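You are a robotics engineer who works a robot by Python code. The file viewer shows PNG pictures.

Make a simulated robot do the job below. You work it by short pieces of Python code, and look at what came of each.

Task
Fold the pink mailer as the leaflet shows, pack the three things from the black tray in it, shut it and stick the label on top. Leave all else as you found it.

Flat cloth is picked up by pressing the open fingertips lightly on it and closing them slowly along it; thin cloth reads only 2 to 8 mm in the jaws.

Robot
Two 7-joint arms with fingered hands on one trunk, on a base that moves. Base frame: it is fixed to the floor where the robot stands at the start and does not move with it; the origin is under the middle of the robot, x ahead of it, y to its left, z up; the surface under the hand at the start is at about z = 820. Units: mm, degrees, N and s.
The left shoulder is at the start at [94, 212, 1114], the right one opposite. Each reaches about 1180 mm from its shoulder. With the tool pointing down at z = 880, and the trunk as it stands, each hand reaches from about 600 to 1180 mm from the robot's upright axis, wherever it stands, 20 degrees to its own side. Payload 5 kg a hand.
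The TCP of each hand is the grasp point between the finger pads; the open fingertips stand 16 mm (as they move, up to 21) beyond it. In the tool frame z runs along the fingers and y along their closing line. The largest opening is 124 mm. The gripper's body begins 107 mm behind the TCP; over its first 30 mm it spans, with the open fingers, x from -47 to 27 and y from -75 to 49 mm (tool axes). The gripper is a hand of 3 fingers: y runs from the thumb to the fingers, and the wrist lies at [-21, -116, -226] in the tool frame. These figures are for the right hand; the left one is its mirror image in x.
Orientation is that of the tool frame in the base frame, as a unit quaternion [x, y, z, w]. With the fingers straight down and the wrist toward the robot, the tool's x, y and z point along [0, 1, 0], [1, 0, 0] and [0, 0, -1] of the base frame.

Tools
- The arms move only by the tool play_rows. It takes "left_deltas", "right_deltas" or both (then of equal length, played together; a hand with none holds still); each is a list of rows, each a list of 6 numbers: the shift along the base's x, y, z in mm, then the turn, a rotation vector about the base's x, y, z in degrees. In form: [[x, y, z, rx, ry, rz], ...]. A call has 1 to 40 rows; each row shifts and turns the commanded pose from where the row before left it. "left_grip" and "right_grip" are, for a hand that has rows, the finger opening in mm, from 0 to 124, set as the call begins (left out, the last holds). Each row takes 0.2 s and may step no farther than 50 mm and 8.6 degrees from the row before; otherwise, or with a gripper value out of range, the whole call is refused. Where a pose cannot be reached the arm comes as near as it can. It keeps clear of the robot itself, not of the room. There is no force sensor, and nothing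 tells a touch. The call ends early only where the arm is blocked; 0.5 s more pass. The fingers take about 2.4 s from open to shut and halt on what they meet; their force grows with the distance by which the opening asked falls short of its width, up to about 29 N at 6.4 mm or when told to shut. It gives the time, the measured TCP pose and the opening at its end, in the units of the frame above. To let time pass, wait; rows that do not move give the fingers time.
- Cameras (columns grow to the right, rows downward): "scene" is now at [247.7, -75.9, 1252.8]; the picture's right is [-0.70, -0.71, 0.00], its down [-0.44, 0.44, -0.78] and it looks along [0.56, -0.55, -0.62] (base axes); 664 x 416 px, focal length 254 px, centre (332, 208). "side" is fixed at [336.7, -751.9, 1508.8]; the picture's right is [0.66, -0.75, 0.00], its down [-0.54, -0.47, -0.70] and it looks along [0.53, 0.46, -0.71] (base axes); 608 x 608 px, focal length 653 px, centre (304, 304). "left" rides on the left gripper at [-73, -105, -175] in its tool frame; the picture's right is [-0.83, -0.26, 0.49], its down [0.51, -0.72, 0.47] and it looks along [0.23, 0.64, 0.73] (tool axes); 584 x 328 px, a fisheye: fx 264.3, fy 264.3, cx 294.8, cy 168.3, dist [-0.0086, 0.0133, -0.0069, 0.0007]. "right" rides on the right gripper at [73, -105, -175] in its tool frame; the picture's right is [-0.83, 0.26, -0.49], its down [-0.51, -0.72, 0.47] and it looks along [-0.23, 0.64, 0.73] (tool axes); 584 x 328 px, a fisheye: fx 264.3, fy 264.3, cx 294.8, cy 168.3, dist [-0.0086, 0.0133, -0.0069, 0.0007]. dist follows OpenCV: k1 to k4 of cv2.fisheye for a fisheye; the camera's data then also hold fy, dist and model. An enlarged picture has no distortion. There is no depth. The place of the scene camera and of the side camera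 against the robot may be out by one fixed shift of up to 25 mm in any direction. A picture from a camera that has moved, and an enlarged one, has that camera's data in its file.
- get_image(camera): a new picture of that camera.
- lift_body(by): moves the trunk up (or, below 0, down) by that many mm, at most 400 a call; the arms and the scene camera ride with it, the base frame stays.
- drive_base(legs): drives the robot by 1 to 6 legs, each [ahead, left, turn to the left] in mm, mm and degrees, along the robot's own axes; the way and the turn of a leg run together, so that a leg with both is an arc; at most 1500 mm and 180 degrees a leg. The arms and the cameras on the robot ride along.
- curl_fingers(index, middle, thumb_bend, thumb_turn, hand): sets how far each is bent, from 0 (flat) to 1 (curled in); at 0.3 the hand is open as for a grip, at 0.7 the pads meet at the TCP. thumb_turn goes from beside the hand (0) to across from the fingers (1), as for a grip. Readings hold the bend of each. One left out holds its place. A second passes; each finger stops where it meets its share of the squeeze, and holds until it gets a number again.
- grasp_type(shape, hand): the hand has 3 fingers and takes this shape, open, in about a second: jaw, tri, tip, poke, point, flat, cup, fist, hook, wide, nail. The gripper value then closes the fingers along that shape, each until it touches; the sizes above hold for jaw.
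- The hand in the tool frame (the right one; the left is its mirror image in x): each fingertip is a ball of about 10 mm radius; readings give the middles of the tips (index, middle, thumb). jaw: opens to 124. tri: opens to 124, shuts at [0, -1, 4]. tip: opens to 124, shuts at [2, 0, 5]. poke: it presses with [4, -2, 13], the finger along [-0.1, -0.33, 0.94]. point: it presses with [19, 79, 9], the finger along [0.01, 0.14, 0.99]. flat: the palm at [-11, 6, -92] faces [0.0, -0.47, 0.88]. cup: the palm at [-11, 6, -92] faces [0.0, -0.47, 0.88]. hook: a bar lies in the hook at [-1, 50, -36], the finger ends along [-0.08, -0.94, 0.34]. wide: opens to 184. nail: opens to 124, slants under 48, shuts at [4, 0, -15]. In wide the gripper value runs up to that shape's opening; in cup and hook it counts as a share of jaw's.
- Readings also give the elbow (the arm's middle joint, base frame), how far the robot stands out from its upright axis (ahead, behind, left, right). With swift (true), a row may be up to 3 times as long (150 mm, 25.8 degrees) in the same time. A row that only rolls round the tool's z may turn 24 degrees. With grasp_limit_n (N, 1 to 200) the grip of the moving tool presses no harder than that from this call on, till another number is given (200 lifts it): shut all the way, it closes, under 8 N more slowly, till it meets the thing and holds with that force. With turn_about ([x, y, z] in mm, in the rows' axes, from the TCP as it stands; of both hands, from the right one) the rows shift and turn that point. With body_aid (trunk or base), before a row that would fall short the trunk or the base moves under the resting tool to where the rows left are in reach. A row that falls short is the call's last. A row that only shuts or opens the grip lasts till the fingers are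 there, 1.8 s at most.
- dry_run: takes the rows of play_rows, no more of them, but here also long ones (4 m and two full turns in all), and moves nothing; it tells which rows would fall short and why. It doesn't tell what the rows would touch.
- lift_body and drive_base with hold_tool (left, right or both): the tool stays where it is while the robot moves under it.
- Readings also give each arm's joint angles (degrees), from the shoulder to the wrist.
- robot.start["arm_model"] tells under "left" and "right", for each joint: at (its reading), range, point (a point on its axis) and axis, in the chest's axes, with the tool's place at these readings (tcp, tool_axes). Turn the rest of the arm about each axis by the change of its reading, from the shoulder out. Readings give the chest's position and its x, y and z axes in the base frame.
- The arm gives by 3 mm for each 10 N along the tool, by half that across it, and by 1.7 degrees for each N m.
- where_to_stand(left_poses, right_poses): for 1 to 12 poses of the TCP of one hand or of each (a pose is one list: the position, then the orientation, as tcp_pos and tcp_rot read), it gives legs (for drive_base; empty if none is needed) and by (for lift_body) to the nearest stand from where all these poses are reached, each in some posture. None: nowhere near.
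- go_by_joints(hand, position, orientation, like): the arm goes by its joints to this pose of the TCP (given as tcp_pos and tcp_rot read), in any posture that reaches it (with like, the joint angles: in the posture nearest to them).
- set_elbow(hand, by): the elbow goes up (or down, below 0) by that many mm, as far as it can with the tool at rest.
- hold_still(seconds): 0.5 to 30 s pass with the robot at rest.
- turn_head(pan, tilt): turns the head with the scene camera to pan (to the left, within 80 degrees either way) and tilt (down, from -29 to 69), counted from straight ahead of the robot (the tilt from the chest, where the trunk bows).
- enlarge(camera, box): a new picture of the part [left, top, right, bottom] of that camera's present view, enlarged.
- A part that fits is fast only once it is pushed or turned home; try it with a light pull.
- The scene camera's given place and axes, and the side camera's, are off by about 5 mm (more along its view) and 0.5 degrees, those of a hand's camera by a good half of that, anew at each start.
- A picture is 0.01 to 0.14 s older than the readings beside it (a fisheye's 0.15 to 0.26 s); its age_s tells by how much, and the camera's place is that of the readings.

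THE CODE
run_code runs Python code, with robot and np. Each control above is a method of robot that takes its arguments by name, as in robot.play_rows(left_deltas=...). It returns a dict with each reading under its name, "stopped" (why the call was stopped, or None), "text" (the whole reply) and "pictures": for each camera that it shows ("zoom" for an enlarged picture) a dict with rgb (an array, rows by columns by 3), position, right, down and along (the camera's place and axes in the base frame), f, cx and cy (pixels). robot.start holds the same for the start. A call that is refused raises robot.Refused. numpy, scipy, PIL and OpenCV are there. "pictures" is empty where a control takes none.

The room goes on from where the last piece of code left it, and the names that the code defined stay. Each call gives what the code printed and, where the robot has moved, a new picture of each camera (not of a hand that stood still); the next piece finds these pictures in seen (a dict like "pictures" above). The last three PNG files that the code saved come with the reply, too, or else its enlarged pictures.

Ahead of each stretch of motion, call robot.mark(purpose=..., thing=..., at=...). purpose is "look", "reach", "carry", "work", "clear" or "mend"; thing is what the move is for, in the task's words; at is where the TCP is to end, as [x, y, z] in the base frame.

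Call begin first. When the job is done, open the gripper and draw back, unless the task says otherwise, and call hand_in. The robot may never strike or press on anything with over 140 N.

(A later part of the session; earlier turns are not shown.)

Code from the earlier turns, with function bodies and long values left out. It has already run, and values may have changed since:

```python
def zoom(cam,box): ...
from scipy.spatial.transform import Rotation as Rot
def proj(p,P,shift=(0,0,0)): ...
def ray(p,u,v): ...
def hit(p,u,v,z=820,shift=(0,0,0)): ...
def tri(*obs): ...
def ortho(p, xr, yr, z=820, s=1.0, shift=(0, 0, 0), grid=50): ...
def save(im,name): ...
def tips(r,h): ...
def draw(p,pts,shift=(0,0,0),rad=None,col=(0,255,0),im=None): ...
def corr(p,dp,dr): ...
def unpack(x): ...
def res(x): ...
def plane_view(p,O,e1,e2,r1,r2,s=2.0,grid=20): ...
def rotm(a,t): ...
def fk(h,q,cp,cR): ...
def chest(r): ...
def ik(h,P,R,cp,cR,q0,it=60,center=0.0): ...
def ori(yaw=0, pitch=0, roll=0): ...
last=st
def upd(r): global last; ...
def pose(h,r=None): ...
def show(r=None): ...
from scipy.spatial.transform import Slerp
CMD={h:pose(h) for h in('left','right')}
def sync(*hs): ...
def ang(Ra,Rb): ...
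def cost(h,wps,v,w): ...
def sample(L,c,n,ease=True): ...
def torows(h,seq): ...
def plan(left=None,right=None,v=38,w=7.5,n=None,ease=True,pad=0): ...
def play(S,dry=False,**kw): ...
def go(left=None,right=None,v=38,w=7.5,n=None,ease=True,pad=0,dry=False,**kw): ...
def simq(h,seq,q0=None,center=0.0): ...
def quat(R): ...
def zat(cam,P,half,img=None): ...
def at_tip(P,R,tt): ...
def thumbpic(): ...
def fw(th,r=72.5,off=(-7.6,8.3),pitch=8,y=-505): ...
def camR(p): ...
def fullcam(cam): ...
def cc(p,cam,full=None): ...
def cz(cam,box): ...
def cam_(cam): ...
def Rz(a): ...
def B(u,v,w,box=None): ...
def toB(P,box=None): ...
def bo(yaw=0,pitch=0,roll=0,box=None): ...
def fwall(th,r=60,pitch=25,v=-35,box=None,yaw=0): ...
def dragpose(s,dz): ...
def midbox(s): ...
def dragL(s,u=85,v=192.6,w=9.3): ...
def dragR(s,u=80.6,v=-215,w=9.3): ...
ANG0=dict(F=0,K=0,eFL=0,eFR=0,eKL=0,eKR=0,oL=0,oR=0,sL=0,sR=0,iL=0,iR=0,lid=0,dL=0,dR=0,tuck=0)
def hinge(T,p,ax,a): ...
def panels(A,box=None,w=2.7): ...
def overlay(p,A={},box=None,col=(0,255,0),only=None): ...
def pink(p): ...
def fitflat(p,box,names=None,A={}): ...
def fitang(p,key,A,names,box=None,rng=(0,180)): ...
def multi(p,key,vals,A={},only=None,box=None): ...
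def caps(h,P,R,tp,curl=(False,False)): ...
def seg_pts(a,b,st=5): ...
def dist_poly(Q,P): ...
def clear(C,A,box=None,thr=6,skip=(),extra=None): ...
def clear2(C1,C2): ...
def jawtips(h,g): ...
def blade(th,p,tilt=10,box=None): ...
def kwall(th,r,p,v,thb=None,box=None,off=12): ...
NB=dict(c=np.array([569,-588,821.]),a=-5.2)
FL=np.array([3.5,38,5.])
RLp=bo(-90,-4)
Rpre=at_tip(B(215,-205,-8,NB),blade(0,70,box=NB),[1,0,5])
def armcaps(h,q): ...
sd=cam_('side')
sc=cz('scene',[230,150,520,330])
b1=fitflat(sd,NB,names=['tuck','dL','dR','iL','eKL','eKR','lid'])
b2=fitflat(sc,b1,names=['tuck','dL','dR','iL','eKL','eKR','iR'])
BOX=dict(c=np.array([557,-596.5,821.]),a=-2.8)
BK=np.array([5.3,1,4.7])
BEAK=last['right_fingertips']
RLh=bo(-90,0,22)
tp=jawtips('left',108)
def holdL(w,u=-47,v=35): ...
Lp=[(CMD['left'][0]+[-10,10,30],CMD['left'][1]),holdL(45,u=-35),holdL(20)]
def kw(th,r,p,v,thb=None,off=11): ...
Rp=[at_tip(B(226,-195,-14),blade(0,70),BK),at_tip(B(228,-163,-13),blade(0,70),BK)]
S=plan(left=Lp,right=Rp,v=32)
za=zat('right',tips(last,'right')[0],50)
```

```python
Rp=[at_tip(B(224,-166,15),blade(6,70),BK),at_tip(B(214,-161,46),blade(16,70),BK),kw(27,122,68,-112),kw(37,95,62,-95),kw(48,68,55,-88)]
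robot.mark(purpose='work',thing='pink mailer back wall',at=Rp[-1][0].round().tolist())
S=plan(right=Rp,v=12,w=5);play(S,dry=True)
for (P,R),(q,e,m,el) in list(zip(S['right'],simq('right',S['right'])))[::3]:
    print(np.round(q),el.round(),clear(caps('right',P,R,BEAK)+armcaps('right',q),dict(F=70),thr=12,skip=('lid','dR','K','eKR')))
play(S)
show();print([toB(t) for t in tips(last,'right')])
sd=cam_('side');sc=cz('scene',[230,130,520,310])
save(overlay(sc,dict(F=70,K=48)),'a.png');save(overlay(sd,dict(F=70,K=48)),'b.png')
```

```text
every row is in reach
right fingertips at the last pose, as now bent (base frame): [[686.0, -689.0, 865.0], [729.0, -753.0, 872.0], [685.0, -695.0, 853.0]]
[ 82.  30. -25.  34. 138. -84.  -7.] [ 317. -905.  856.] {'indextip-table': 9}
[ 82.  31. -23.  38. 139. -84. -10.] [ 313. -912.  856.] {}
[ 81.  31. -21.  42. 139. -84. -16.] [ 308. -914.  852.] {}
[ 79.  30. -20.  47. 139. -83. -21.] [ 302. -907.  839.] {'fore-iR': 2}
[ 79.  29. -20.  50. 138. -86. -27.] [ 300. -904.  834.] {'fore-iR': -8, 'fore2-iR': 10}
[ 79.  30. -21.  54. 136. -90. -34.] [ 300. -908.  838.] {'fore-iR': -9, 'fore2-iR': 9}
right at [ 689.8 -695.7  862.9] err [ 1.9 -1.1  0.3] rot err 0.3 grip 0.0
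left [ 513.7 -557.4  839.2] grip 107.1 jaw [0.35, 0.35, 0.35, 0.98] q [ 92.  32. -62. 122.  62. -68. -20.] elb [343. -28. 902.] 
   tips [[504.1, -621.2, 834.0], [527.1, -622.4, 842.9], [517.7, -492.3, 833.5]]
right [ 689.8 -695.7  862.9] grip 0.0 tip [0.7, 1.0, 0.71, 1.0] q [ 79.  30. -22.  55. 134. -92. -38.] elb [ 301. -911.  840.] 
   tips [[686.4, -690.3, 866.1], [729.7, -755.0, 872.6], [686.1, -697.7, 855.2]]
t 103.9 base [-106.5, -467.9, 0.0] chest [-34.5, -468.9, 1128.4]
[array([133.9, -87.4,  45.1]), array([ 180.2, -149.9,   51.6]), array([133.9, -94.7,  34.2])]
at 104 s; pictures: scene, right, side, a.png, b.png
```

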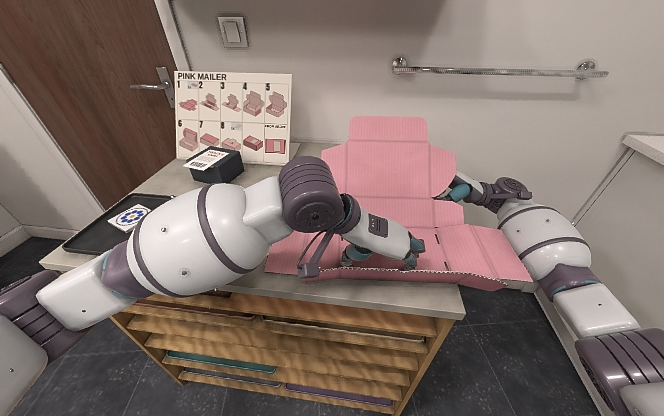

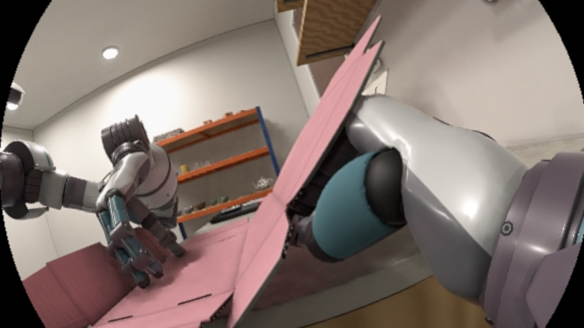

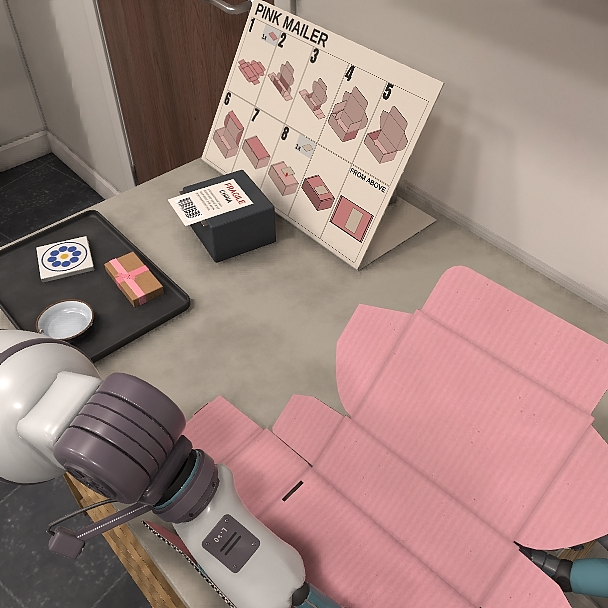

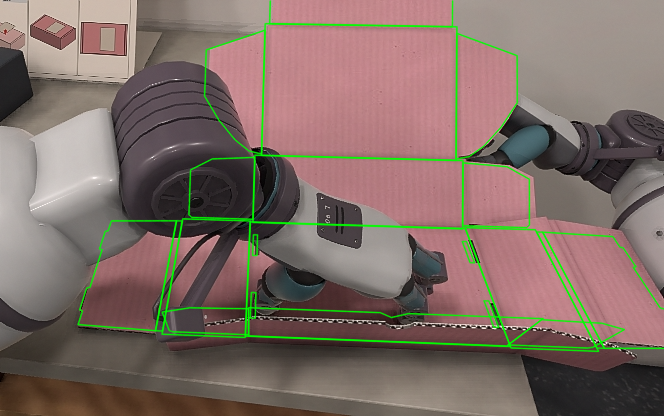

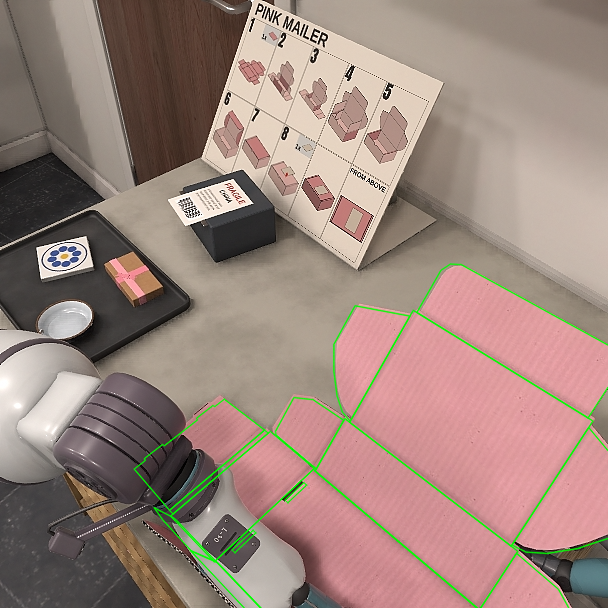

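```python
zq=zat('scene',B(0,-230,0),45);save(overlay(zq,dict(F=70,K=48),only=['oR','iR','floor']),'a.png')
cp,cR=chest(last)
def swivel(h,q,P,R,dz):
    q=np.array(q,float);z0=fk(h,q,cp,cR)[2][3][2]
    for k in range(300):
        p,Rc,pts,axs=fk(h,q,cp,cR)
        if abs(pts[3][2]-z0-dz)<3:break
        J=np.vstack([np.cross(axs,p-pts).T/300,axs.T]);nv=np.linalg.svd(J)[2][-1]
        g=fk(h,q+nv*0.5,cp,cR)[2][3][2]-pts[3][2];q=q+nv*np.sign(g*(z0+dz-pts[3][2]))*1.0
        q=ik(h,P,R,cp,cR,q,it=3)[0]
    return q
KP2=[kw(60,63,50,-86),kw(75,63,46,-85),kw(90,63,42,-85),kw(105,63,38,-85),kw(120,63,35,-85),kw(133,63,32,-85)]
for dz in(0,70,120):
    q=swivel('right',last['right_joint angles'],*pose('right'),dz);print('dz',dz,np.round(q),clear(armcaps('right',q),dict(F=70),thr=60))
    for (P,R),(q,e,m,el) in zip(KP2,simq('right',KP2,q)): print('   ',np.round(q),round(e,1),el.round(),clear(armcaps('right',q),dict(F=70),thr=30))
```

```text
dz 0 [ 79.  30. -22.  55. 134. -92. -38.] {'fore-iR': -8, 'fore2-iR': 10}
    [ 80.  32. -22.  59. 130. -95. -45.] 0.0 [ 301. -919.  849.] {'fore-iR': 5, 'fore2-iR': 23}
    [ 79.  34. -21.  67. 127. -94. -54.] 0.0 [ 290. -935.  852.] {'fore-iR': 25}
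    [ 77.  37. -20.  77. 122. -91. -63.] 0.0 [ 270. -956.  850.] {}
    [ 74.  39. -18.  85. 118. -88. -67.] 0.0 [ 248. -975.  847.] {}
    [ 73.  41. -19.  89. 117. -87. -65.] 0.0 [ 235. -987.  848.] {}
    [ 72.  43. -19.  92. 115. -86. -63.] 0.0 [ 225. -996.  850.] {}
dz 70 [ 88.  40. -53.  55. 160. -85. -49.] {'fore-iR': 27, 'fore2-iR': 40}
    [ 90.  42. -53.  59. 155. -86. -57.] 0.0 [ 303. -980.  923.] {}
    [ 90.  45. -52.  67. 149. -83. -66.] 0.0 [  289. -1001.   935.] {}
    [ 89.  50. -50.  77. 144. -79. -75.] 0.0 [  265. -1028.   946.] {}
    [ 88.  54. -49.  85. 140. -73. -79.] 0.0 [  240. -1051.   955.] {}
    [ 88.  56. -50.  89. 138. -71. -77.] 0.0 [  228. -1062.   963.] {}
    [ 88.  58. -51.  92. 136. -70. -75.] 0.0 [  219. -1070.   969.] {}
dz 120 [ 91.  42. -59.  55. 164. -84. -52.] {'fore-iR': 33, 'fore2-iR': 43}
    [ 93.  43. -59.  59. 159. -85. -59.] 0.0 [ 305. -987.  938.] {}
    [ 93.  47. -58.  67. 154. -82. -69.] 0.0 [  291. -1009.   953.] {}
    [ 93.  51. -57.  77. 148. -77. -77.] 0.0 [  266. -1036.   965.] {}
    [ 92.  56. -56.  85. 144. -72. -82.] 0.0 [  241. -1059.   976.] {}
    [ 92.  58. -57.  89. 142. -69. -80.] 0.0 [  229. -1070.   984.] {}
    [ 92.  59. -58.  92. 139. -68. -77.] 0.0 [  221. -1077.   990.] {}
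at 104 s; pictures: a.png
```

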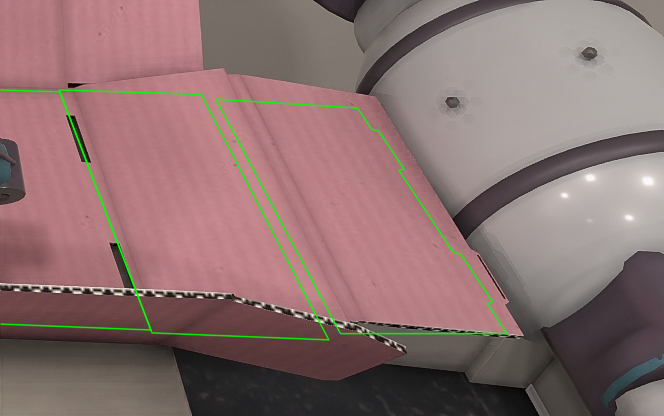

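```python
robot.mark(purpose='work',thing='pink mailer back wall',at=KP2[-1][0].round().tolist())
go(right=KP2,v=10,w=5)
show();print([toB(t) for t in tips(last,'right')])
sd=cam_('side');sc=cz('scene',[230,130,520,310]);rc=cam_('right')
save(overlay(sc,dict(F=70,K=132)),'a.png');save(overlay(sd,dict(F=70,K=132)),'b.png');save(overlay(rc,dict(F=70,K=132)),'c.png')
```

```text
right at [ 601.5 -683.9  879.4] err [ 1.8  2.6 -0.3] rot err 0.3 grip 0.0
left [ 513.  -557.6  837.6] grip 109.4 jaw [0.35, 0.35, 0.35, 0.98] q [ 92.  32. -62. 122.  61. -68. -20.] elb [348. -30. 899.] 
   tips [[503.6, -621.4, 832.4], [526.5, -622.5, 841.3], [517.8, -492.1, 830.8]]
right [ 601.5 -683.9  879.4] grip 0.0 tip [0.71, 1.0, 0.71, 1.0] q [ 72.  42. -19.  92. 115. -86. -63.] elb [ 229. -996.  849.] 
   tips [[597.4, -678.3, 877.8], [614.6, -723.2, 938.4], [605.4, -689.1, 873.0]]
t 107.9 base [-106.4, -467.9, 0.0] chest [-35.0, -468.3, 1127.1]
[array([ 44.4, -79.7,  56.8]), array([  63.8, -123.7,  117.4]), array([ 52.9, -90.2,  52. ])]
at 108 s; pictures: scene, right, side, a.png, b.png, c.png
```

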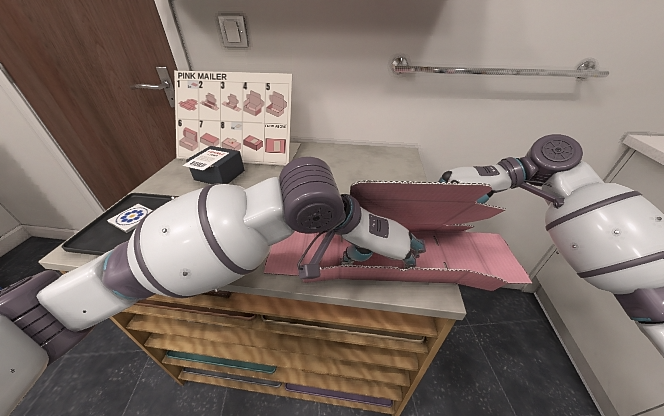

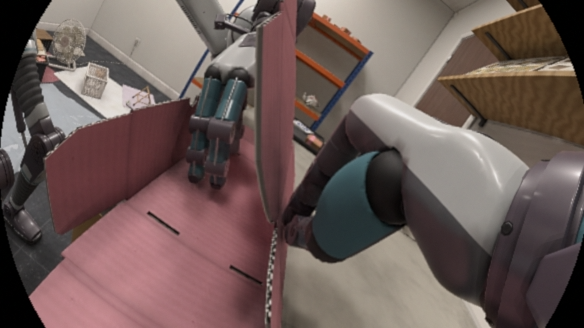

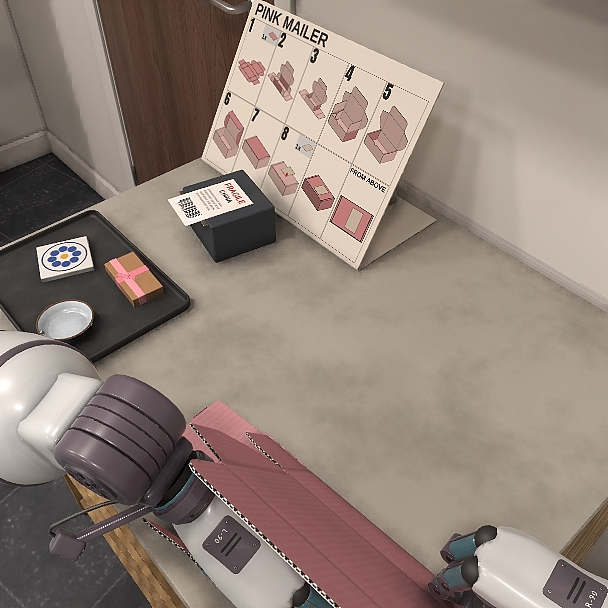

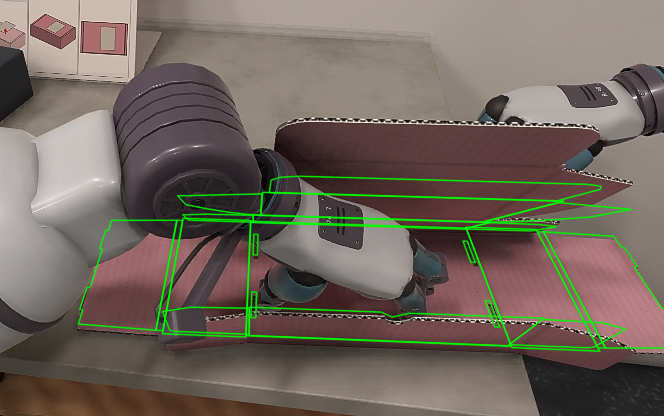

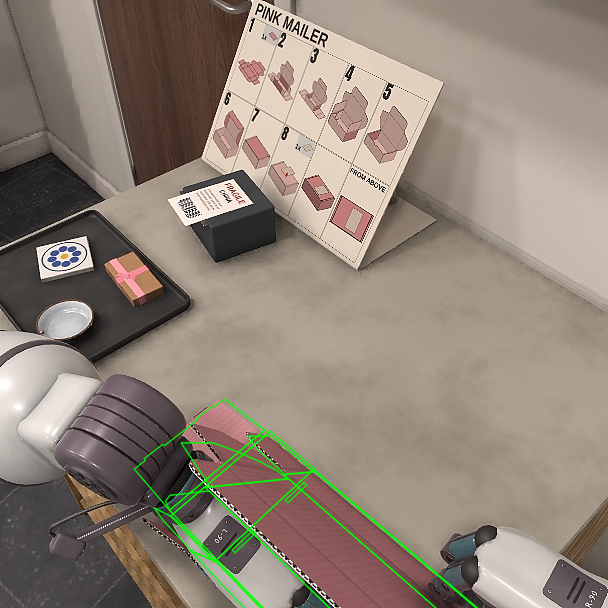

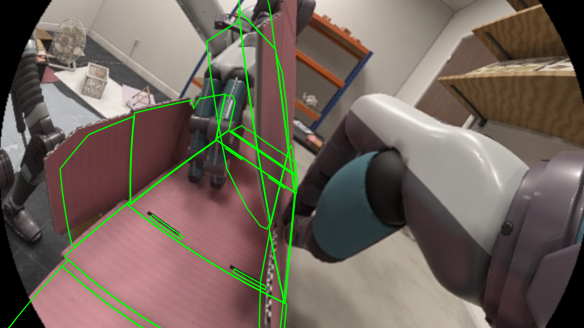

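```python
go(right=[kw(142,63,30,-85),kw(150,63,28,-85)],v=6,w=5,ease=False)
show();print([toB(t) for t in tips(last,'right')])
rc=cam_('right');sc=cz('scene',[230,130,520,310])
save(multi(rc,'K',[135,145,155],A=dict(F=70),only=['K','eKR','floor']),'c.png');save(overlay(sc,dict(F=70,K=145,lid=-35)),'a.png')
```

```text
right at [ 590.2 -685.1  872.2] err [4.6 0.5 4.9] rot err 0.8 grip 0.0
left [ 512.4 -555.8  837.2] grip 106.7 jaw [0.35, 0.35, 0.36, 0.98] q [ 92.  32. -62. 123.  61. -68. -20.] elb [345. -30. 901.] 
   tips [[502.8, -619.6, 832.2], [525.7, -620.7, 841.2], [518.0, -491.1, 832.2]]
right [ 590.2 -685.1  872.2] grip 0.0 tip [0.7, 1.0, 0.71, 1.0] q [ 71.  44. -20.  96. 112. -84. -61.] elb [  220. -1006.   851.] 
   tips [[586.8, -680.2, 870.1], [602.5, -720.7, 933.7], [593.8, -691.1, 867.1]]
t 109.2 base [-106.4, -467.9, 0.0] chest [-35.1, -468.0, 1127.1]
[array([ 33.9, -82.1,  49.1]), array([  51.6, -121.8,  112.7]), array([ 41.4, -92.6,  46.1])]
at 109 s; pictures: scene, right, side, c.png, a.png
```

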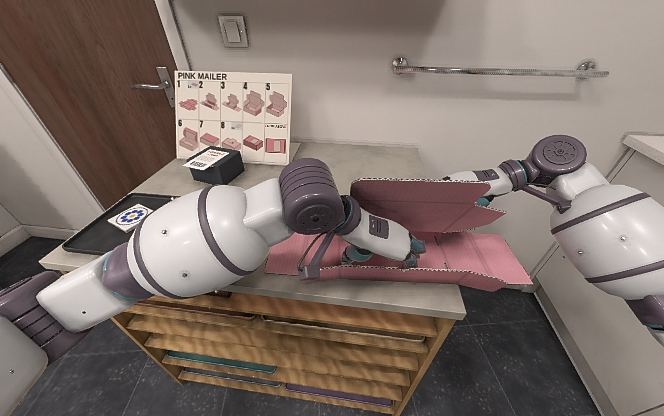

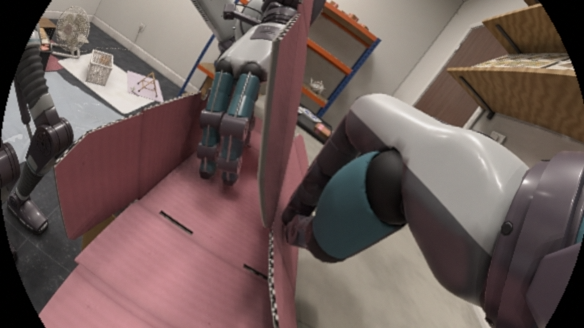

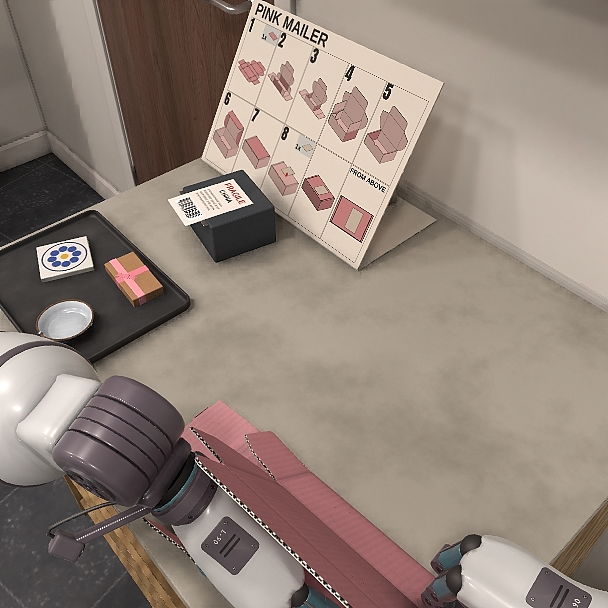

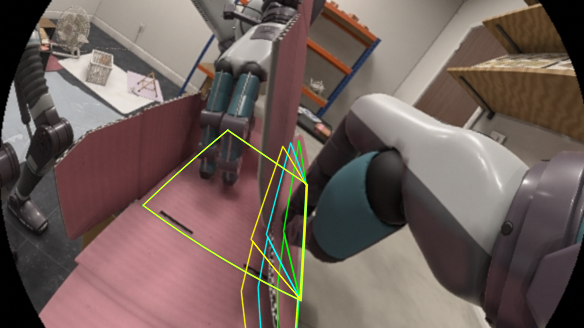

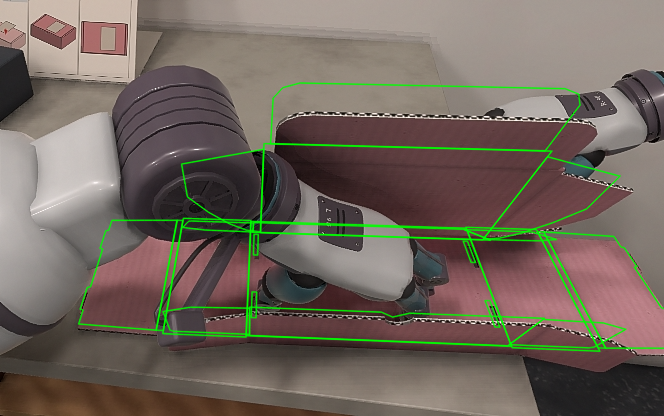

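```python
Rp=[kw(130,63,32,-85),kw(110,63,36,-85),kw(90,63,42,-88),kw(72,60,48,-100),kw(56,52,52,-140,thb=64)]
robot.mark(purpose='clear',thing='pink mailer back wall',at=Rp[-1][0].round().tolist())
S=plan(right=Rp,v=16,w=6)
for (P,R),(q,e,m,el) in list(zip(S['right'],simq('right',S['right'])))[::3]:
    print(np.round(q),el.round(),clear(caps('right',P,R,BEAK)+armcaps('right',q),dict(F=70),thr=12,skip=('lid','dR','K','eKR')))
play(S)
rc=cam_('right');sc=cz('scene',[230,110,520,300]);sd=cam_('side')
save(overlay(rc,dict(F=70,K=66,lid=-12)),'c.png');save(overlay(sc,dict(F=70,K=66,lid=-12)),'a.png');save(overlay(sd,dict(F=70,K=66,lid=-12)),'b.png')
```

```text
[ 71.  44. -20.  94. 113. -85. -62.] [  219. -1002.   851.] {}
[ 74.  40. -19.  85. 118. -88. -66.] [ 248. -977.  849.] {}
[ 78.  36. -20.  72. 125. -93. -60.] [ 277. -950.  851.] {}
[ 79.  34. -21.  62. 130. -96. -53.] [ 290. -936.  852.] {}
[ 80.  34. -20.  55. 132. -99. -52.] [ 293. -935.  855.] {}
right at [ 669.5 -745.6  858.6] err [-1.1  0.2  0.4] rot err 0.2 grip 0.0
at 112 s; pictures: scene, right, side, c.png, a.png, b.png
```

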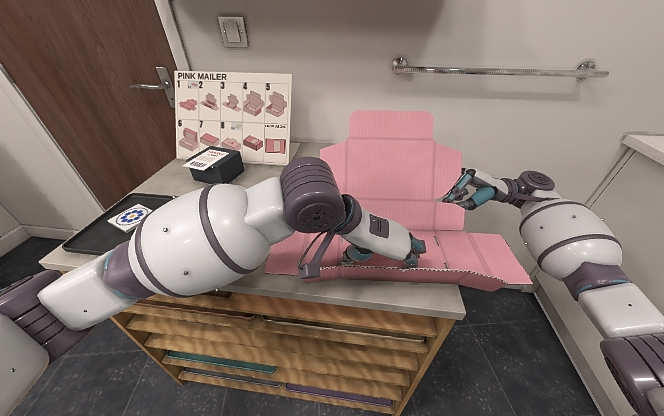

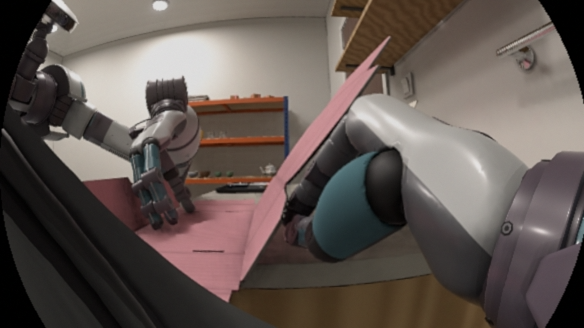

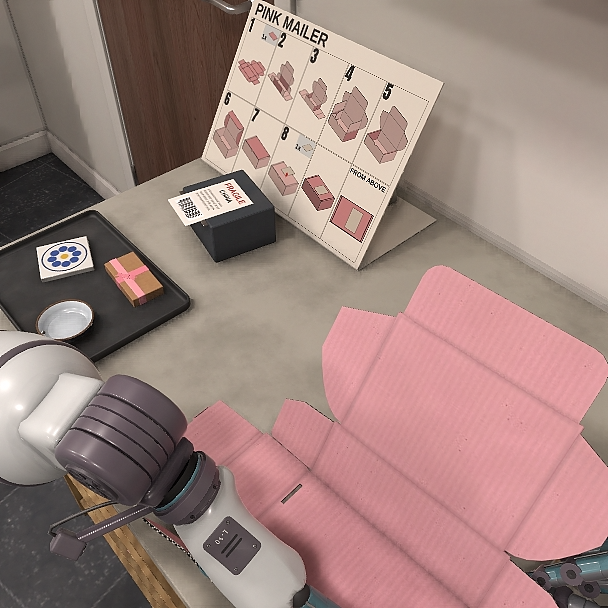

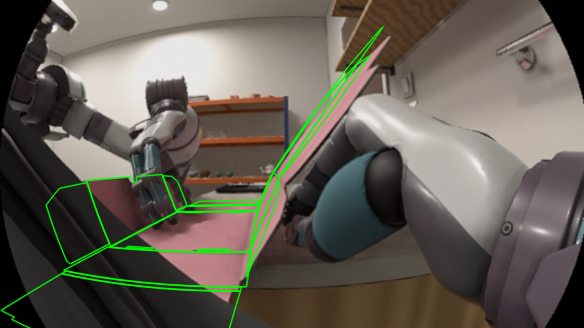

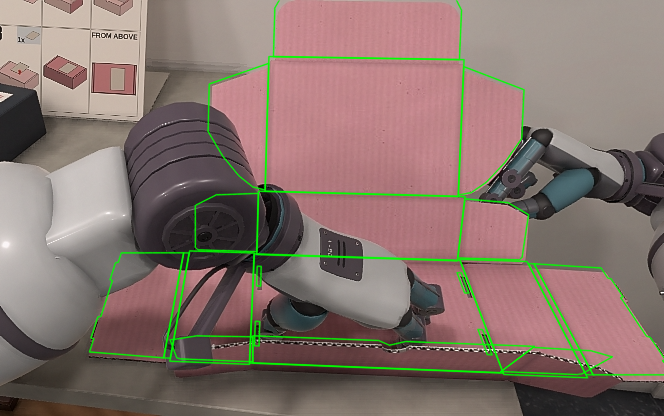

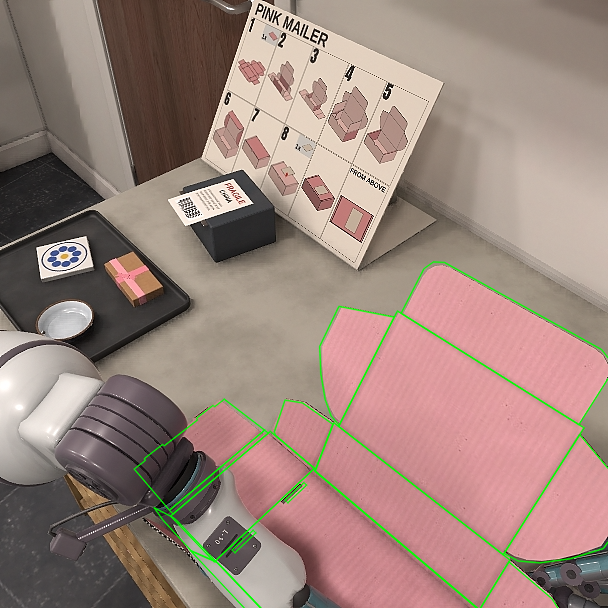

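```python
def frames(A,box=None):
    A={**ANG0,**A};b=box or BOX;T0=np.eye(4);T0[:3,:3]=Rz(b['a']);T0[:3,3]=b['c'];hz=1.4;T={'floor':T0}
    T['F']=hinge(T0,[-76.5,0,hz],[0,1,0],A['F']);T['K']=hinge(T0,[76.5,0,hz],[0,-1,0],A['K'])
    T['lid']=hinge(T['K'],[151.5,0,hz],[0,-1,0],A['lid']);T['tuck']=hinge(T['lid'],[301.5,0,hz],[0,-1,0],A['tuck'])
    for s,n in((1,'L'),(-1,'R')):
        for k in'FK':T['e'+k+n]=hinge(T[k],[0,114.5*s,hz],[s,0,0],A['e'+k+n])
        T['o'+n]=hinge(T0,[0,117.5*s,hz],[s,0,0],A['o'+n]);T['s'+n]=hinge(T['o'+n],[0,193*s,hz],[s,0,0],A['s'+n]);T['i'+n]=hinge(T['s'+n],[0,199.5*s,hz],[s,0,0],A['i'+n])
        T['d'+n]=hinge(T['lid'],[0,107*s,hz],[s,0,0],A['d'+n])
    return T
def onp(name,A,u,v,w,box=None): return (frames(A,box)[name]@[u,v,w,1])[:3]
ST=dict(F=70,K=64,lid=-12,eFL=-17,eFR=-17,eKL=-5,eKR=-5)
BC=np.array([2,-4,4.4])
def slerp(Ra,Rb,t): return Slerp([0,1],Rot.from_matrix([Ra,Rb]))(float(np.clip(t,0,1))).as_matrix()
def earKR(e):
    dK=np.interp(e,[0,45,90,145],[0,3,0,-8]);A={**ST,'K':ST['K']+dK,'eKR':e}
    R=slerp(blade(68,50),bo(95,38),(e-10)/70)
    return at_tip(onp('eKR',A,76.5+28,-114.5-56,-12.5),R,BC),A
es=[-5,15,35,55,75,95,115,130,143]
for e in es:
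    (P,R),A=earKR(e);print(e,toB(P+R@BC),clear(caps('right',P,R,BEAK),A,thr=4),clear2(caps('right',P,R,BEAK),caps('left',*pose('left'),last['left_fingertips'])))
S=plan(right=[earKR(e)[0] for e in es],v=11,w=6);play(S,dry=True)
for (P,R),(q,e,m,el) in list(zip(S['right'],simq('right',S['right'])))[::3]:
    print(np.round(q),el.round(),clear(armcaps('right',q),ST,thr=25))
```

```text
-5 [ 105.6 -169.1   18.4] {'index2-eKR': -2, 'index3-eKR': -2, 'indextip-eKR': -1, 'thumbtip-eKR': 4} (172, 'indextip', 'middletip')
15 [  87.4 -172.2   27.2] {'index2-eKR': 0, 'index3-eKR': 0, 'indextip-eKR': -2} (163, 'indextip', 'middletip')
35 [  68.7 -168.3   35.4] {'index2-eKR': -1, 'index3-eKR': 0, 'indextip-eKR': -2} (148, 'indextip', 'middletip')
55 [  53.  -158.    42.3] {'index2-eKR': -1, 'index3-eKR': -1, 'indextip-eKR': -3} (132, 'indextip', 'middletip')
75 [  42.6 -142.4   48.1] {'index2-eKR': 0, 'index3-eKR': 0, 'indextip-eKR': -2} (114, 'indextip', 'middletip')
95 [  38.2 -123.5   52. ] {'indextip-eKR': -1} (97, 'indextip', 'middle2')
115 [  41.1 -103.4   53.7] {'indextip-eKR': 1, 'thumbtip-eKR': 3} (85, 'indextip', 'middletip')
130 [ 47.2 -89.2  52.5] {'indextip-eKR': 2, 'thumbtip-eKR': 1} (80, 'indextip', 'middletip')
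143 [ 54.8 -78.1  49.6] {'indextip-eKR': 4, 'thumbtip-eKR': -1} (79, 'indextip', 'middletip')
every row is in reach
right fingertips at the last pose, as now bent (base frame): [[606.0, -671.0, 873.0], [626.0, -722.0, 929.0], [615.0, -681.0, 869.0]]
[ 80.  34. -20.  55. 131. -99. -52.] [ 292. -935.  854.] {}
[  79.   35.  -19.   56.  130. -101.  -56.] [ 282. -948.  855.] {}
[ 74.  39. -17.  67. 130. -98. -58.] [ 250. -973.  847.] {}
[ 70.  42. -15.  79. 126. -93. -63.] [ 220. -995.  843.] {}
[ 68.  43. -14.  88. 122. -89. -66.] [  207. -1001.   839.] {}
[ 69.  42. -16.  90. 120. -87. -65.] [ 216. -990.  835.] {}
[ 71.  40. -17.  89. 118. -86. -65.] [ 229. -977.  832.] {}
at 112 s; pictures: scene, side
```

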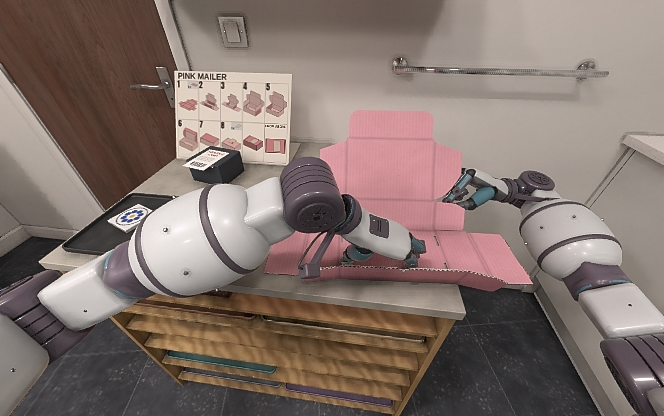

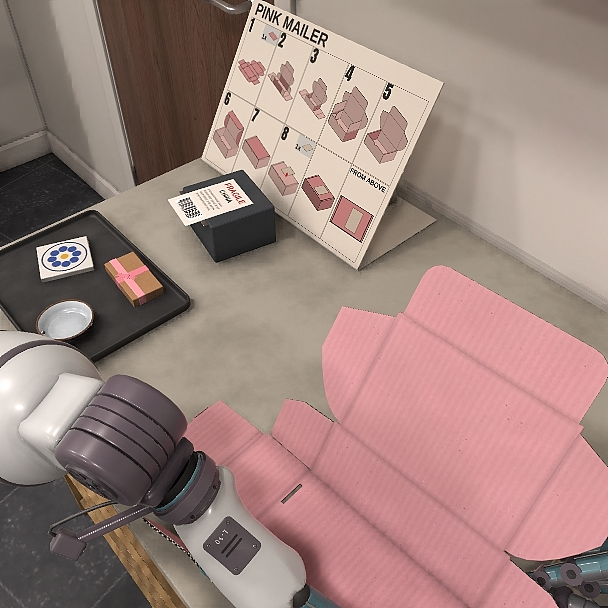

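```python
seq=[earKR(e)[0] for e in es];seq[0]=(seq[0][0]+[3,0,6],seq[0][1]);seq[1]=(seq[1][0]+[1,0,3],seq[1][1])
robot.mark(purpose='work',thing='pink mailer ear',at=seq[-1][0].round().tolist())
go(right=seq,v=12,w=6)
rc=cam_('right');sc=cz('scene',[230,110,520,300])
A=earKR(143)[1]
save(overlay(rc,A),'c.png');save(overlay(sc,A),'a.png')
```

```text
right at [ 608.5 -676.2  876.1] err [-1.4  0.5 -0.4] rot err 0.2 grip 0.0
at 117 s; pictures: scene, right, side, c.png, a.png
```

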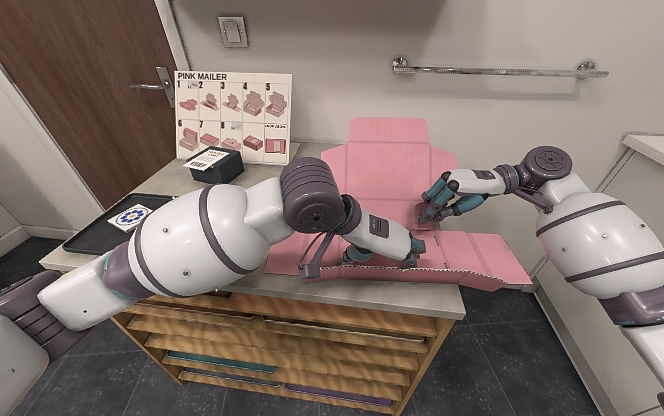

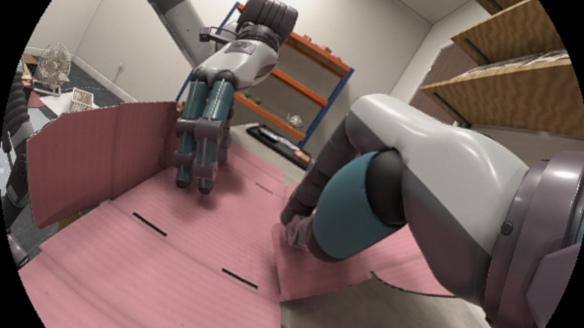

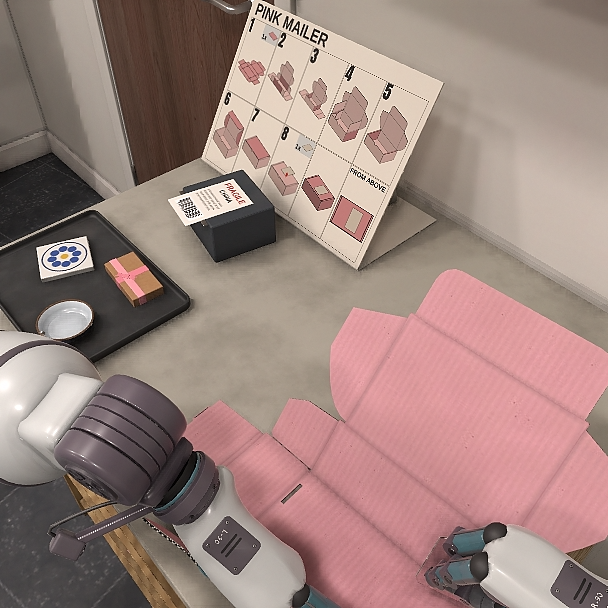

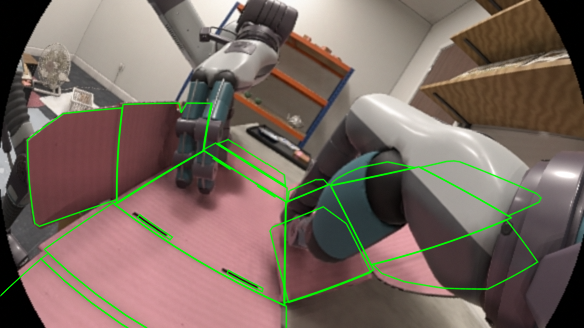

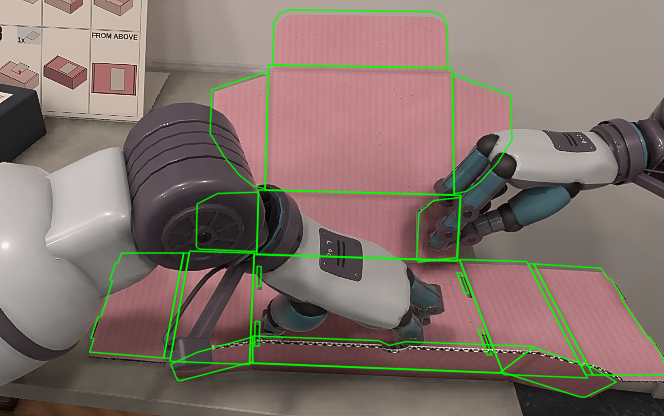

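```python
BOX=dict(c=np.array([554.5,-596.5,821.]),a=-2.8)
def earFR(e):
    dF=np.interp(e,[0,45,90,145],[0,3,0,-7]);A={**ST,'F':ST['F']+dF,'eFR':e,'eKR':70}
    return at_tip(onp('eFR',A,-76.5-np.interp(e,[-20,40],[38,28]),-114.5-56,-12.0),bo(np.interp(e,[-20,60,145],[82,86,90]),38),BC),A
es=[-25,-5,15,35,55,75,95,115,130,144]
Rh=bo(-90);tpL=jawtips('left',108)
for e in es:
    (P,R),A=earFR(e);print(e,toB(P+R@BC),clear(caps('right',P,R,BEAK),A,thr=4),clear2(caps('right',P,R,BEAK),caps('left',B(0,80,17),Rh,tpL)))
print(clear(caps('left',B(0,80,17),Rh,tpL),ST,thr=15))
robot.mark(purpose='reach',thing='pink mailer ear',at=earFR(-25)[0][0].round().tolist())
go(right=[earKR(e)[0] for e in(120,95,70,55)],v=20)
pl,Rl=CMD['left']
Rp=[at_tip(B(30,-200,50),bo(90,38),BC),at_tip(B(-110,-208,35),bo(82,38),BC),at_tip(B(-135,-195,28),bo(82,38),BC),earFR(-25)[0]]
Lp=[(pl+[0,0,22],Rl),(B(-10,70,38),bo(-90,0,5)),(B(0,80,24),Rh)]
go(left=Lp,right=Rp,v=26,w=5)
go(left=[(B(0,80,11),Rh)],v=6,ease=False)
show()
rc=cam_('right');sc=cz('scene',[230,110,520,300]);lc=cam_('left')
A={**ST,'eKR':70}
save(np.vstack([overlay(rc,A),overlay(lc,A)]),'c.png');save(overlay(sc,A),'a.png')
```

```text
-25 [-123.1 -159.6   24.9] {'index2-eFR': -7, 'index3-eFR': -4, 'indextip-eFR': -2, 'thumb2-eFR': -7, 'thumbtip-eFR': -9} (186, 'middle2', 'index2')
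-5 [-105.8 -169.1   28.5] {'index2-eFR': -6, 'index3-eFR': -4, 'indextip-eFR': -2, 'thumb2-eFR': -1, 'thumbtip-eFR': -3} (187, 'indextip', 'index2')
15 [ -85.5 -172.1   32.3] {'index2-eFR': -4, 'index3-eFR': -3, 'indextip-eFR': -1, 'middle2-eFR': 3, 'middle3-eFR': 3, 'thumbtip-eFR': 1} (181, 'indextip', 'index2')
35 [ -65.1 -168.1   35.3] {'index2-eFR': -2, 'index3-eFR': -1, 'indextip-eFR': 1, 'middle2-eFR': 3, 'middle3-eFR': 4, 'thumbtip-eFR': 2} (170, 'indextip', 'index2')
55 [ -48.6 -157.6   39.7] {'index2-eFR': 0, 'index3-eFR': 0, 'indextip-eFR': 0, 'thumbtip-eFR': 4} (155, 'indextip', 'index2')
75 [ -37.8 -141.9   44.4] {'index2-eFR': 1, 'index3-eFR': 1, 'indextip-eFR': -2} (138, 'indextip', 'index2')
95 [ -33.1 -123.    47.7] {'index2-eFR': 2, 'index3-eFR': 3, 'indextip-eFR': -2} (119, 'indextip', 'index2')
115 [ -35.7 -103.    49.3] {'indextip-eFR': -3} (101, 'indextip', 'index2')
130 [-41.7 -88.8  48.6] {'indextip-eFR': -2} (89, 'indextip', 'index2')
144 [-50.1 -77.1  46.2] {'indextip-eFR': -2, 'thumbtip-eFR': 4} (81, 'indextip', 'index2')
{'indextip-floor': 0, 'indextip-table': 2, 'middletip-floor': -1, 'middletip-table': 2, 'thumbtip-oL': -1, 'thumbtip-table': 2}
right at [ 604.6 -756.   867.7] err [ 1.8  0.9 -1.1] rot err 0.4 grip 0.0
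left at [ 557.7 -514.5  843.6] err [-0.7  2.1 -1.4] rot err 0.3 grip 107.2
right at [ 427.8 -749.5  850.9] err [ 2.   0.3 -0.9] rot err 0.1 grip 0.0
left at [ 557.6 -516.4  837.1] err [-0.8  0.2  5.1] rot err 1.2 grip 106.4
left [ 557.6 -516.4  837.1] grip 106.4 jaw [0.35, 0.36, 0.35, 0.98] q [ 95.  31. -59. 105.  86. -76. -29.] elb [366. -39. 925.] 
   tips [[546.1, -578.7, 833.5], [570.7, -580.3, 835.1], [561.2, -451.8, 832.0]]
right [ 427.  -749.1  851.3] grip 0.0 tip [0.7, 1.0, 0.71, 1.0] q [ 28.  54.  11. 118. 124. -70. -64.] elb [  -13. -1073.   837.] 
   tips [[423.1, -743.3, 848.8], [431.3, -797.0, 905.0], [429.3, -754.7, 845.1]]
t 123.9 base [-106.5, -467.9, 0.0] chest [-34.1, -468.8, 1127.7]
at 124 s; pictures: scene, right, left, side, c.png, a.png
```

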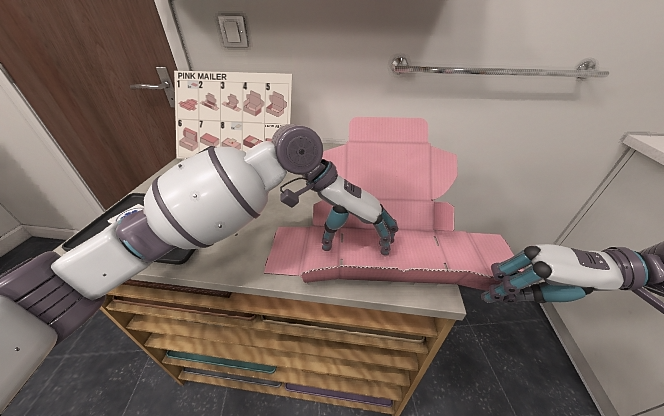

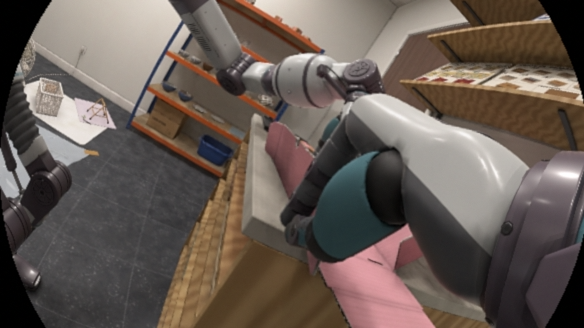

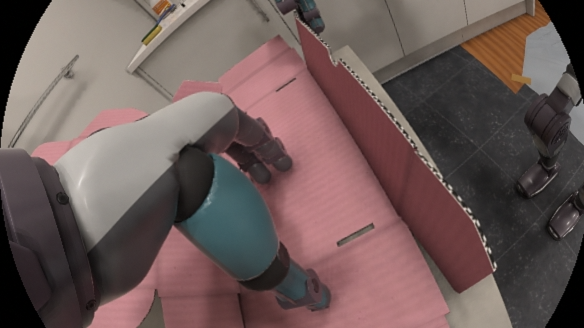

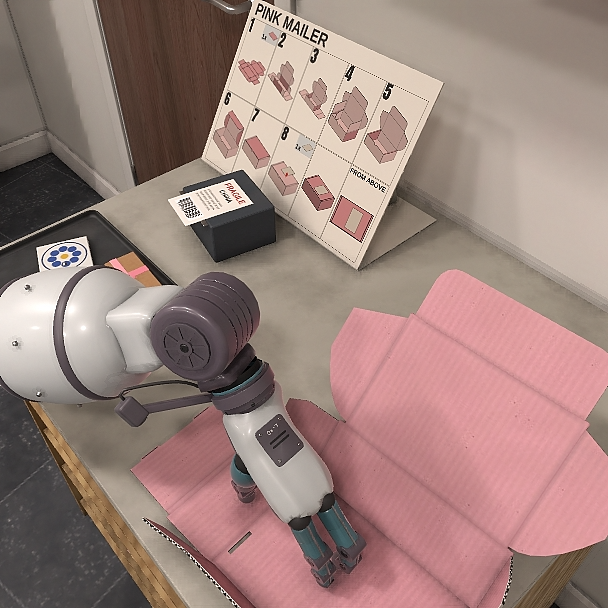

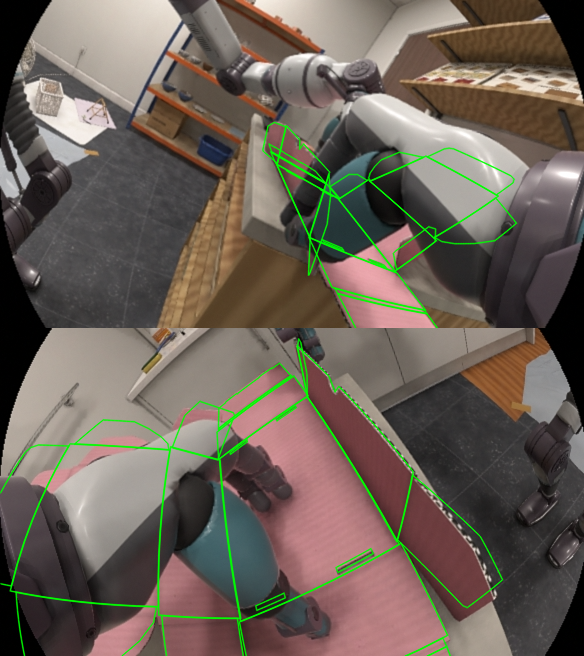

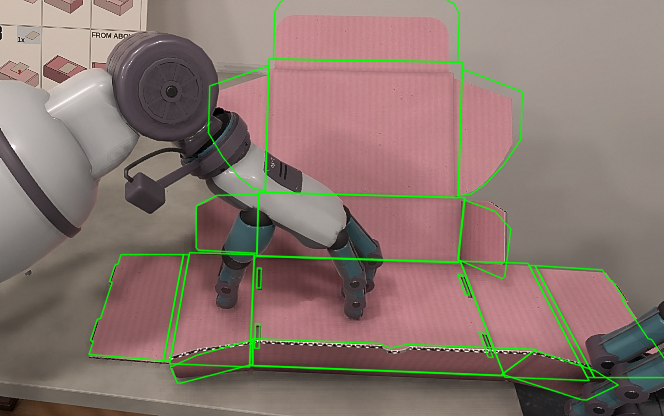

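```python
ST.update(K=57,eKR=70)
seq=[earFR(e)[0] for e in es[1:]]
robot.mark(purpose='work',thing='pink mailer ear',at=seq[-1][0].round().tolist())
S=plan(right=seq,v=13,w=6)
for (P,R),(q,e,m,el) in list(zip(S['right'],simq('right',S['right'])))[::4]:
    print(np.round(q),el.round(),clear(armcaps('right',q),ST,thr=25))
play(S)
rc=cam_('right');sc=cz('scene',[230,110,520,300]);lc=cam_('left')
A=earFR(144)[1]
save(np.vstack([overlay(rc,A),overlay(lc,A)]),'c.png');save(overlay(sc,A),'a.png')
```

```text
[ 29.  54.  11. 117. 124. -71. -64.] [   -8. -1071.   837.] {}
[ 39.  54.   4. 110. 125. -74. -65.] [   41. -1070.   842.] {}
[ 49.  52.  -4. 106. 124. -76. -63.] [   93. -1056.   839.] {}
[ 54.  49.  -9. 107. 121. -75. -61.] [  120. -1040.   831.] {}
right at [ 503.1 -669.7  871. ] err [ 0.4  1.  -2.1] rot err 0.3 grip 0.0
at 128 s; pictures: scene, right, side, c.png, a.png
```

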